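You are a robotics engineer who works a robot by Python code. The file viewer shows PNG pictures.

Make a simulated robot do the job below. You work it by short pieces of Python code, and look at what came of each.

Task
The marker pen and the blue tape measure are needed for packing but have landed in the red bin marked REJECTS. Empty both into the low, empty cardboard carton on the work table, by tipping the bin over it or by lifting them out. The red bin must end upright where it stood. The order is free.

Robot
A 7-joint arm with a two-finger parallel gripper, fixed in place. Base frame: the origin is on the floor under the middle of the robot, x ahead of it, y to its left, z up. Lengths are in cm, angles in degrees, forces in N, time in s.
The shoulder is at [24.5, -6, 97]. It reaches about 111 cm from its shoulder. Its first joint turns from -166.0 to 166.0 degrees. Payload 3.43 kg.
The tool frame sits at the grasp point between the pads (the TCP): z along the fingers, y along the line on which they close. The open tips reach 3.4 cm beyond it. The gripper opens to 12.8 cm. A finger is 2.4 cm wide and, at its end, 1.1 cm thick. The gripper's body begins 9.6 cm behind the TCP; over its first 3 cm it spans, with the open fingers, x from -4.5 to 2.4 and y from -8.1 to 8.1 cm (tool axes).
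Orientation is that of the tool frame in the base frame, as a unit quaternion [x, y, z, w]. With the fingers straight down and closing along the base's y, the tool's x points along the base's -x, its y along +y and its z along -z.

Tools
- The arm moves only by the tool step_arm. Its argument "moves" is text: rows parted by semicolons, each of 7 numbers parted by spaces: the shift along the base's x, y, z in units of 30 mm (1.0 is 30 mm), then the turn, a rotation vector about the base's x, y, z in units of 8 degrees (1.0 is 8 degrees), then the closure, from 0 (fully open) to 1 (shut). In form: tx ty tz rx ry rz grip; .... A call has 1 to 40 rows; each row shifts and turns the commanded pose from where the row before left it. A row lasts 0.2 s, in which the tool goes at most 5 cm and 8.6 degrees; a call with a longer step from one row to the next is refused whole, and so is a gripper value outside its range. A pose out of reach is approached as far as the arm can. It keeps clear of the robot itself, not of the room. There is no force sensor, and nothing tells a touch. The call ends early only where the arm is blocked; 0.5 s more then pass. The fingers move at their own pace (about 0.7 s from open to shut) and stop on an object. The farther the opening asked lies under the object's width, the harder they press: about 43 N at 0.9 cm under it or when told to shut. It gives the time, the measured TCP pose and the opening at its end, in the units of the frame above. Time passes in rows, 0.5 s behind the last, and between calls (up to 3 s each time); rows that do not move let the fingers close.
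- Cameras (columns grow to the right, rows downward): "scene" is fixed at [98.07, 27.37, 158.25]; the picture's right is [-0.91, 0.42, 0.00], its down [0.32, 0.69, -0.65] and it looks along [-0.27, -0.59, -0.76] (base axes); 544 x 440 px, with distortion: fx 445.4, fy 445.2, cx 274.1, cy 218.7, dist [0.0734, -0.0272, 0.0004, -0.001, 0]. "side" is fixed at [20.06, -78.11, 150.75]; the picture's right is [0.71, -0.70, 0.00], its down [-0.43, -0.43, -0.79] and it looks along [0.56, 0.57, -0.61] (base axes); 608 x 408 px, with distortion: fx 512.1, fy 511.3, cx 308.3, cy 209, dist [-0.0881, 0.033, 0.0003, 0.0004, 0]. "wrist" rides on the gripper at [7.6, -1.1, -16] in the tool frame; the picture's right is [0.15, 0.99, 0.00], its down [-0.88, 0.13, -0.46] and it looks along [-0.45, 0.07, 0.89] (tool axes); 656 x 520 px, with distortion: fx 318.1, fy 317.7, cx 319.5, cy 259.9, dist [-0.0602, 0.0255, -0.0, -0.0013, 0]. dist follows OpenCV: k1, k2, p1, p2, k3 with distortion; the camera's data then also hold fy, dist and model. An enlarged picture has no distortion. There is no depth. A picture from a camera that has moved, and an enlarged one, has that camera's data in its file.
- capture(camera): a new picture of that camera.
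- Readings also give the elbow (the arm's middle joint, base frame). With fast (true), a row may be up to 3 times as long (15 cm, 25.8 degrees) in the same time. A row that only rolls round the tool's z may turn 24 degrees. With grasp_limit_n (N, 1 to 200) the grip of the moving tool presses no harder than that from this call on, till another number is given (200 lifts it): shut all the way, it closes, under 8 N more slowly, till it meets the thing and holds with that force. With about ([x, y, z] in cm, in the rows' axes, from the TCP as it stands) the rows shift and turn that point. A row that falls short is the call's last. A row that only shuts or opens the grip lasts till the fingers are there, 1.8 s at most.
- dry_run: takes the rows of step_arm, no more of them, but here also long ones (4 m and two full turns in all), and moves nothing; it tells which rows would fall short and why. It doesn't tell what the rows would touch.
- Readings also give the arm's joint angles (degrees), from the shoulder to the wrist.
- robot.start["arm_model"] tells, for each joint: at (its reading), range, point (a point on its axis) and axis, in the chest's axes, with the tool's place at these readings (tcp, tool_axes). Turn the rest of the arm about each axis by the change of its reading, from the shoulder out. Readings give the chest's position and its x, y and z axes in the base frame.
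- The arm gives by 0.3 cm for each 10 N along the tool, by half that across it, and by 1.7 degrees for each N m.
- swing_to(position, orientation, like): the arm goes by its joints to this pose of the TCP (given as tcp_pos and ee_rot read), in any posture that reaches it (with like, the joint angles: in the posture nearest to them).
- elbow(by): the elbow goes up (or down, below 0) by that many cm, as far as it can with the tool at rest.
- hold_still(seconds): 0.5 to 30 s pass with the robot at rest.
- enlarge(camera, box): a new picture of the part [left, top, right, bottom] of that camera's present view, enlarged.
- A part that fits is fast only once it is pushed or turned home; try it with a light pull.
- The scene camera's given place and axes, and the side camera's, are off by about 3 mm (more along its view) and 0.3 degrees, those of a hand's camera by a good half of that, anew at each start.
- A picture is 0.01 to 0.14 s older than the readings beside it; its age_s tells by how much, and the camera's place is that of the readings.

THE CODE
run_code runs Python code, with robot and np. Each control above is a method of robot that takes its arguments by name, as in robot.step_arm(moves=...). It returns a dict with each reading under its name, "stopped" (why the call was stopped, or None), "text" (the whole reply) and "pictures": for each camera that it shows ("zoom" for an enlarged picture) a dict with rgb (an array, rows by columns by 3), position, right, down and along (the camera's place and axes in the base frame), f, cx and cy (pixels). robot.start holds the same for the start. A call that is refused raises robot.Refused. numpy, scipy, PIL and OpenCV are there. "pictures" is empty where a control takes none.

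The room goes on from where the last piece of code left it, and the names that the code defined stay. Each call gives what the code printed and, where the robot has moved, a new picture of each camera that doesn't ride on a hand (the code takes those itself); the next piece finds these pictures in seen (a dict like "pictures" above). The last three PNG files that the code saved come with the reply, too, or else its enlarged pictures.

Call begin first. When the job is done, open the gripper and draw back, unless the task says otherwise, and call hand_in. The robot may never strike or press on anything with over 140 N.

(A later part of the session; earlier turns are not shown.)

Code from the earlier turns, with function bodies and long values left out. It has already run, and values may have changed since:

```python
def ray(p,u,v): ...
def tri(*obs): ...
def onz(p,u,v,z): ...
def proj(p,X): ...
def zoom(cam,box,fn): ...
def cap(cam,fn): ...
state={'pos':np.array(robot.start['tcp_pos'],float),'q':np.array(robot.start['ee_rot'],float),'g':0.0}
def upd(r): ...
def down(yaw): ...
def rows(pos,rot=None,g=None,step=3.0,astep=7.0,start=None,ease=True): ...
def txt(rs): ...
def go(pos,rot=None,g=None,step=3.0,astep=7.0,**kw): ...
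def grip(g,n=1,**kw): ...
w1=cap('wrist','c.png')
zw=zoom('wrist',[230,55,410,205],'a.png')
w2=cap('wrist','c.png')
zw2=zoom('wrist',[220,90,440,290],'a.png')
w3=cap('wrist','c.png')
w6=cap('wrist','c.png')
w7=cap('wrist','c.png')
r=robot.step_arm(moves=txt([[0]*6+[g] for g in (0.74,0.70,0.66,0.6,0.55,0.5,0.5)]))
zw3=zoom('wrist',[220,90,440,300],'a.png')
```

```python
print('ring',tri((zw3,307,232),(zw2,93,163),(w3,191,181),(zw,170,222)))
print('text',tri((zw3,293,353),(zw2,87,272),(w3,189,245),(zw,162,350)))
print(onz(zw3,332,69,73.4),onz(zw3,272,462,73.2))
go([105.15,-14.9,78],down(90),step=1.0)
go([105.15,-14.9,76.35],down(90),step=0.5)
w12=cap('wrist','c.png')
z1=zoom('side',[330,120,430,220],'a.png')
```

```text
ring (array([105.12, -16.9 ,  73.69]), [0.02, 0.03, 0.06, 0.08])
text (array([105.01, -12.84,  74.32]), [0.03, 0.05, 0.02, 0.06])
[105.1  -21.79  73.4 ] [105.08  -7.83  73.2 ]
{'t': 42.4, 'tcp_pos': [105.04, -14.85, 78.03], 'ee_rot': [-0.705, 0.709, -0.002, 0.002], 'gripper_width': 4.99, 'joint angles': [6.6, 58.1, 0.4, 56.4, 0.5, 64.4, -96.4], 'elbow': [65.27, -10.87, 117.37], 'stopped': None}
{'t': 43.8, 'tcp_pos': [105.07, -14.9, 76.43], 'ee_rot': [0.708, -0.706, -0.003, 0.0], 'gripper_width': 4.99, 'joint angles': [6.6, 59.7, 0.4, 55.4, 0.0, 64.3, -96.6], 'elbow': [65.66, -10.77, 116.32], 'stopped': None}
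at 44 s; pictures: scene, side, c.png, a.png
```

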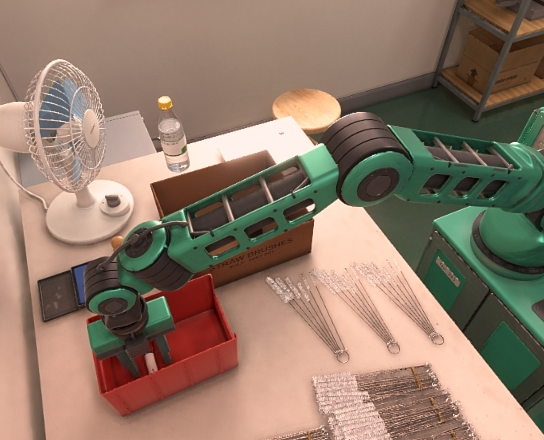

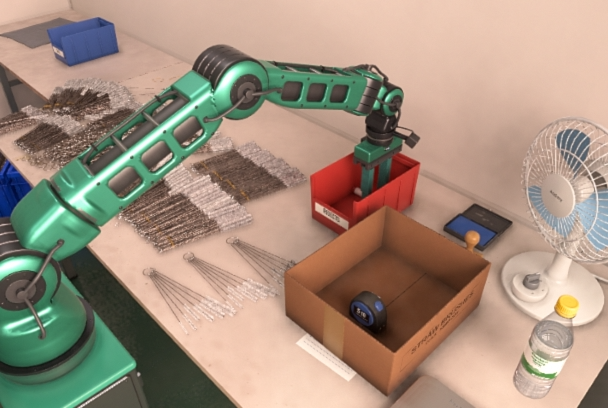

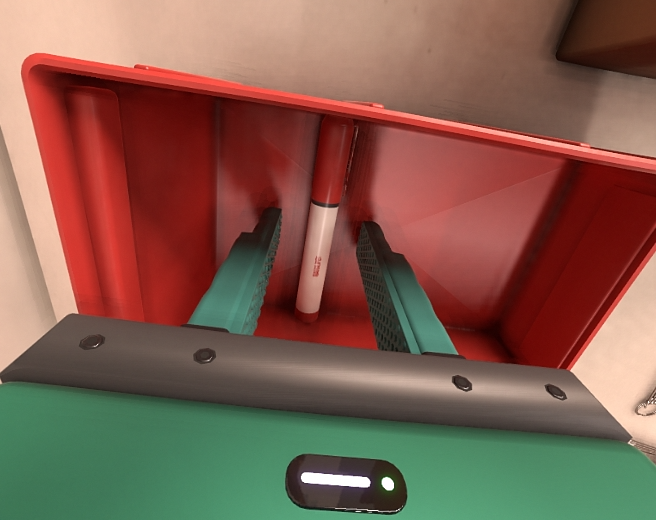

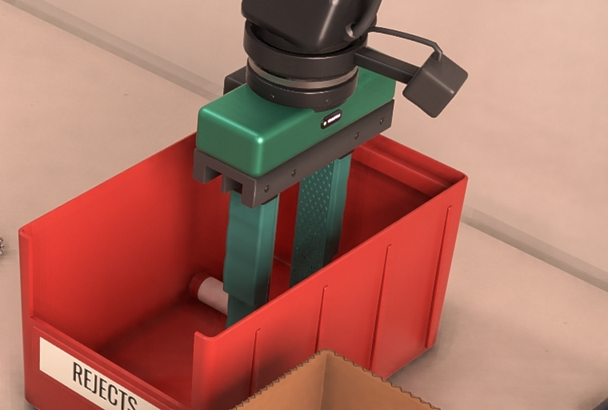

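```python
go([105.1,-14.9,76.15],down(90),step=0.5)
grip(1.0,grasp_limit_n=18)
grip(1.0,1)
w13=cap('wrist','a.png')
p=state['pos'].copy()
go([p[0],p[1],79],None,step=0.6)
w14=cap('wrist','c.png')
```

```text
{'t': 44.4, 'tcp_pos': [105.03, -14.86, 76.29], 'ee_rot': [0.709, -0.705, 0.001, -0.001], 'gripper_width': 4.99, 'joint angles': [6.5, 59.5, 0.2, 56.3, 0.0, 63.2, -96.6], 'elbow': [65.34, -10.72, 116.67], 'stopped': None}
{'t': 46.8, 'tcp_pos': [105.11, -14.82, 76.23], 'ee_rot': [0.708, -0.706, 0.001, 0.001], 'gripper_width': 1.6, 'joint angles': [6.4, 59.8, 0.0, 55.6, -0.1, 63.8, -96.5], 'elbow': [65.85, -10.67, 116.24], 'stopped': None}
{'t': 47.1, 'tcp_pos': [105.1, -14.82, 76.23], 'ee_rot': [0.708, -0.706, 0.001, 0.001], 'gripper_width': 1.6, 'joint angles': [6.4, 59.8, 0.0, 55.7, -0.1, 63.8, -96.5], 'elbow': [65.62, -10.31, 116.11], 'stopped': None}
{'t': 48.9, 'tcp_pos': [105.23, -14.95, 78.8], 'ee_rot': [0.708, -0.706, 0.001, 0.001], 'gripper_width': 1.6, 'joint angles': [6.3, 58.2, -0.2, 54.8, -0.4, 66.1, -96.2], 'elbow': [65.29, -10.57, 117.53], 'stopped': None}
at 49 s; pictures: scene, side, a.png, c.png
```

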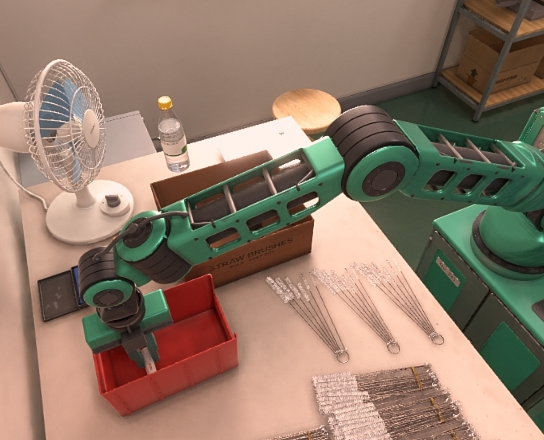

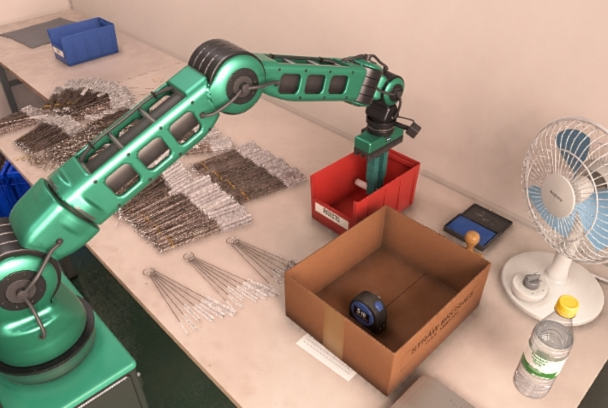

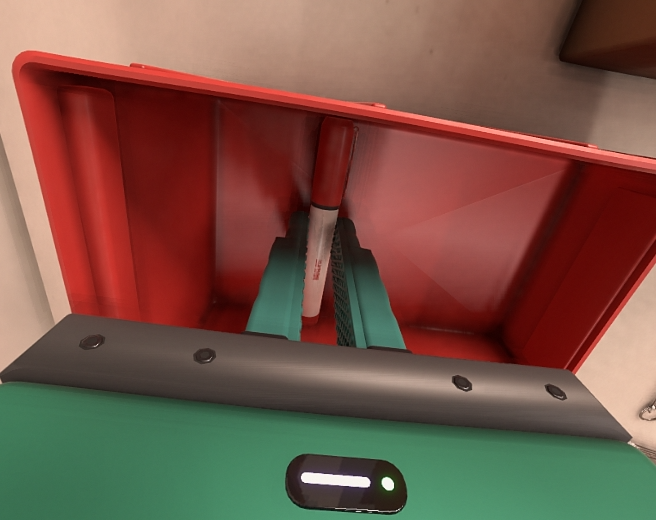

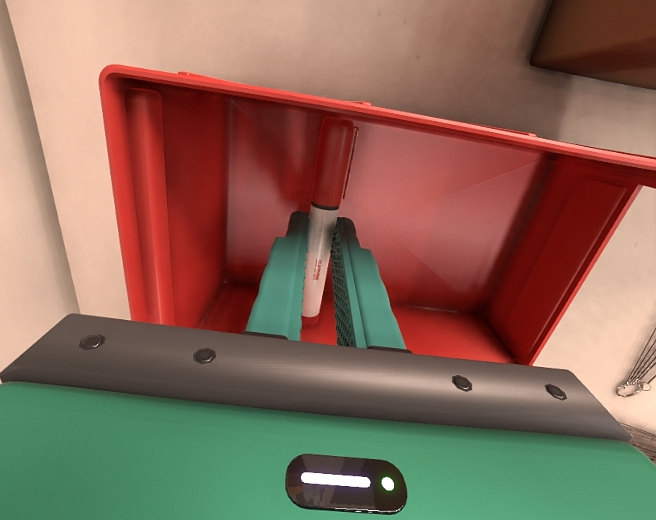

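```python
go([105.1,-14.85,85],None,step=0.7)
w15=cap('wrist','a.png')
go([105.1,-14.85,93],None,step=1.0)
w16=cap('wrist','c.png')
```

```text
{'t': 51.4, 'tcp_pos': [105.1, -14.71, 85.03], 'ee_rot': [0.708, -0.706, 0.001, 0.001], 'gripper_width': 1.6, 'joint angles': [6.3, 55.1, -0.4, 52.2, -1.2, 71.9, -95.5], 'elbow': [63.91, -10.6, 119.89], 'stopped': None}
{'t': 53.8, 'tcp_pos': [105.13, -15.02, 93.0], 'ee_rot': [0.708, -0.706, 0.001, 0.001], 'gripper_width': 1.6, 'joint angles': [6.5, 52.9, -0.4, 45.2, -2.3, 81.1, -94.7], 'elbow': [63.11, -10.62, 121.41], 'stopped': None}
at 54 s; pictures: scene, side, a.png, c.png
```

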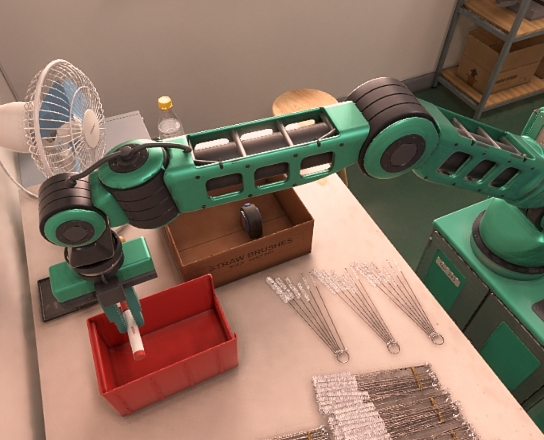

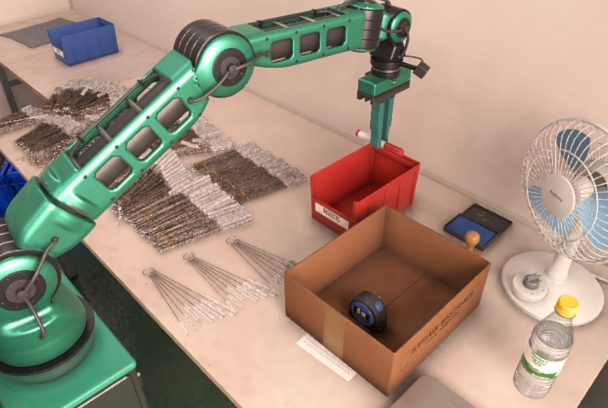

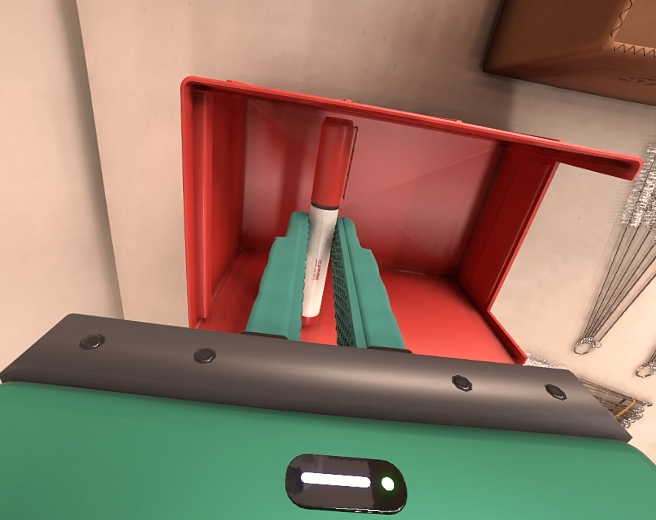

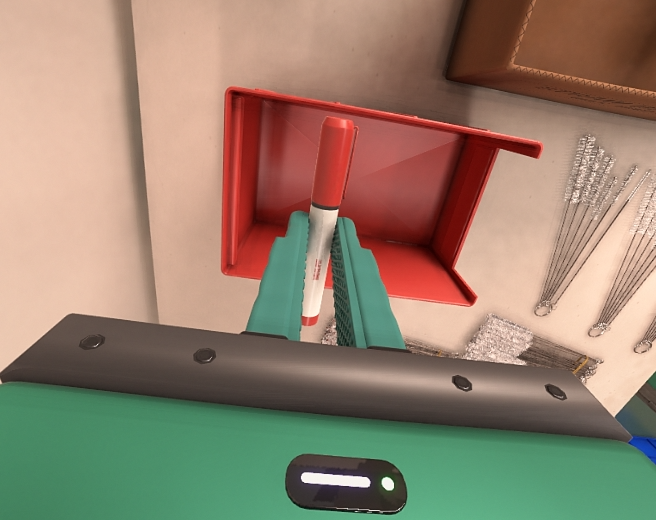

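```python
go([84,-39,93],down(90),step=2.5)
go([84,-39,80],down(90),step=1.8)
go([84,-39,76.45],down(90),step=0.6)
w17=cap('wrist','c.png')
```

```text
{'t': 57.1, 'tcp_pos': [83.9, -38.81, 93.08], 'ee_rot': [-0.705, 0.709, -0.001, 0.001], 'gripper_width': 1.6, 'joint angles': [25.3, 33.2, -9.1, 82.3, -12.2, 63.6, -111.6], 'elbow': [49.79, -18.58, 132.99], 'stopped': None}
{'t': 59.6, 'tcp_pos': [83.76, -39.08, 79.94], 'ee_rot': [0.708, -0.706, 0.0, 0.001], 'gripper_width': 1.6, 'joint angles': [24.8, 41.1, -9.4, 88.8, -10.1, 49.4, -114.4], 'elbow': [54.19, -20.29, 128.79], 'stopped': None}
{'t': 61.5, 'tcp_pos': [84.14, -39.07, 76.58], 'ee_rot': [0.708, -0.706, 0.0, 0.001], 'gripper_width': 1.6, 'joint angles': [24.6, 44.0, -9.5, 89.0, -10.1, 46.3, -114.2], 'elbow': [55.69, -20.93, 126.86], 'stopped': None}
at 62 s; pictures: scene, side, c.png
```

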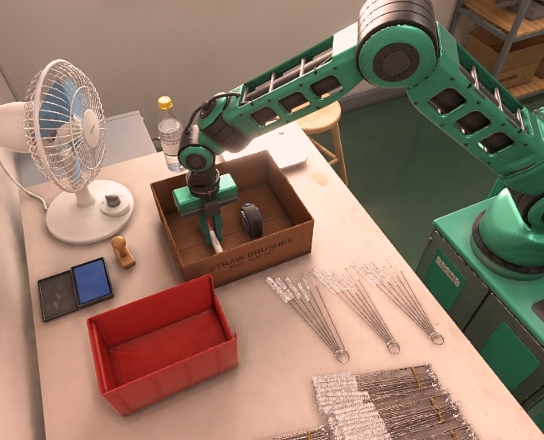

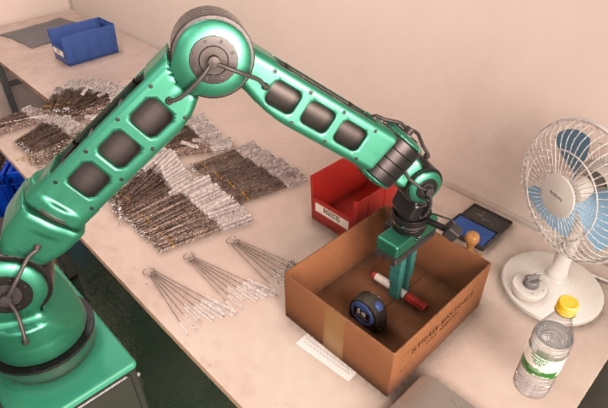

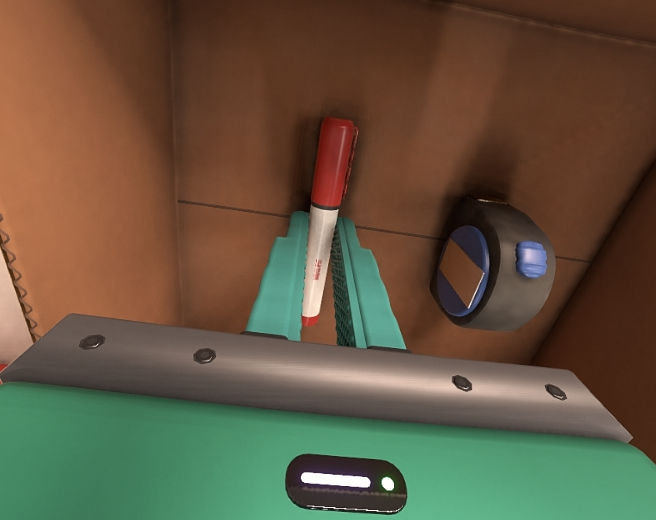

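```python
go([84.1,-39.05,76.3],down(90),step=0.5)
r=robot.step_arm(moves=txt([[0]*6+[g] for g in (0.87,0.83,0.79,0.74,0.68,0.65,0.65)]));state['g']=0.65;upd(r)
go([84,-39,95],down(90),step=1.8)
grip(0.0)
w18=cap('wrist','a.png')
go([62,-25,112],down(90),step=2.8)
robot.hold_still(seconds=2)
z1=zoom('scene',[70,130,340,430],'b.png')
z2=zoom('side',[270,125,520,408],'c.png')
```

```text
{'t': 62.1, 'tcp_pos': [84.12, -38.96, 76.35], 'ee_rot': [-0.706, 0.708, 0.001, 0.0], 'gripper_width': 1.6, 'joint angles': [24.5, 44.1, -9.4, 89.2, -9.9, 46.0, -113.7], 'elbow': [55.69, -20.93, 126.86], 'stopped': None}
{'t': 64.5, 'tcp_pos': [84.14, -38.98, 76.33], 'ee_rot': [-0.706, 0.708, 0.001, 0.001], 'gripper_width': 4.5, 'joint angles': [24.6, 44.2, -9.3, 89.0, -10.1, 46.2, -113.7], 'elbow': [55.52, -21.12, 127.04], 'stopped': None}
{'t': 67.6, 'tcp_pos': [84.07, -39.03, 94.85], 'ee_rot': [-0.706, 0.708, 0.001, 0.001], 'gripper_width': 4.5, 'joint angles': [25.6, 32.8, -9.1, 80.5, -13.3, 65.9, -110.7], 'elbow': [49.62, -18.77, 133.09], 'stopped': None}
{'t': 69.2, 'tcp_pos': [84.07, -38.98, 94.85], 'ee_rot': [-0.707, 0.708, 0.0, -0.001], 'gripper_width': 12.79, 'joint angles': [25.4, 32.7, -9.3, 80.7, -13.3, 65.7, -110.8], 'elbow': [49.72, -18.3, 133.12], 'stopped': None}
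{'t': 72.6, 'tcp_pos': [61.83, -24.98, 112.13], 'ee_rot': [-0.707, 0.708, 0.0, -0.001], 'gripper_width': 12.79, 'joint angles': [15.2, -5.4, -11.2, 107.7, 3.0, 76.9, -119.2], 'elbow': [23.97, -6.55, 142.5], 'stopped': None}
at 75 s; pictures: scene, side, a.png, b.png, c.png
```

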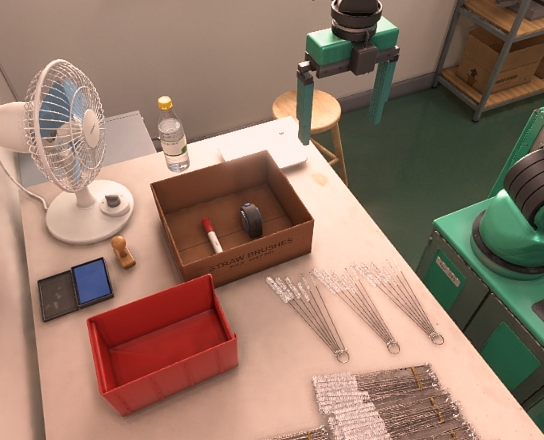

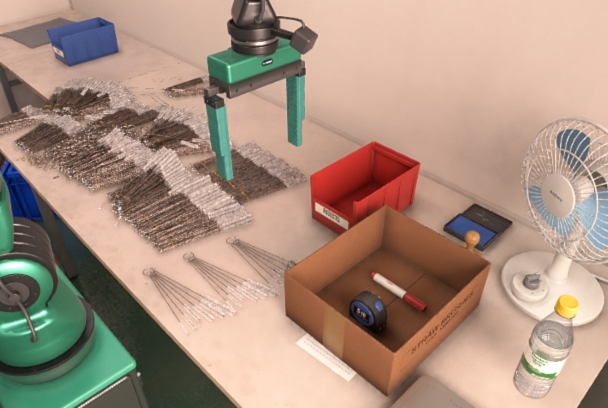

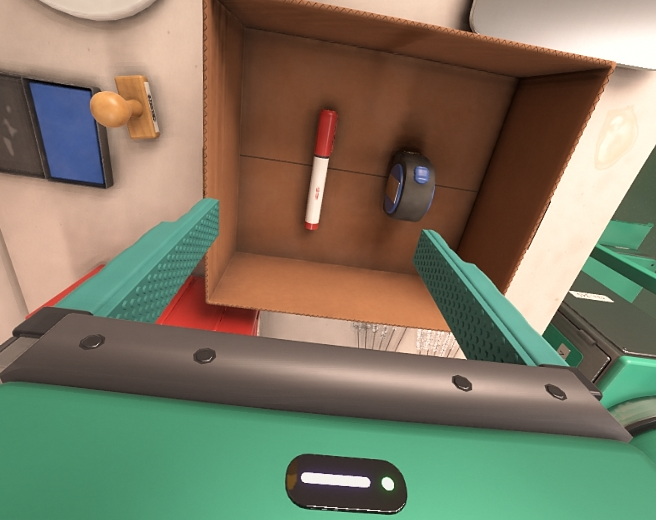

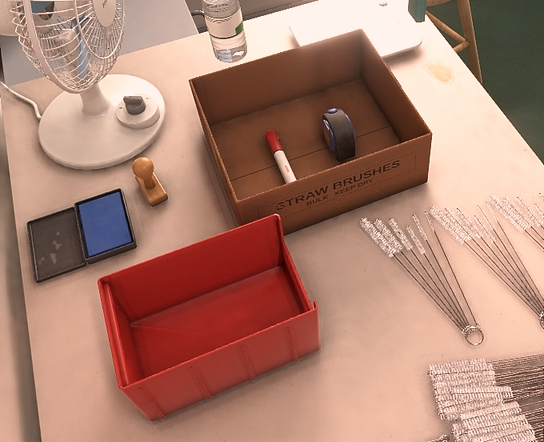

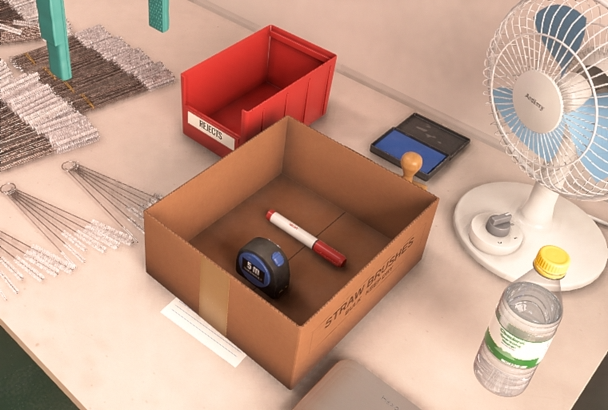

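Request:
hand_in()

```text
Handed in.
```

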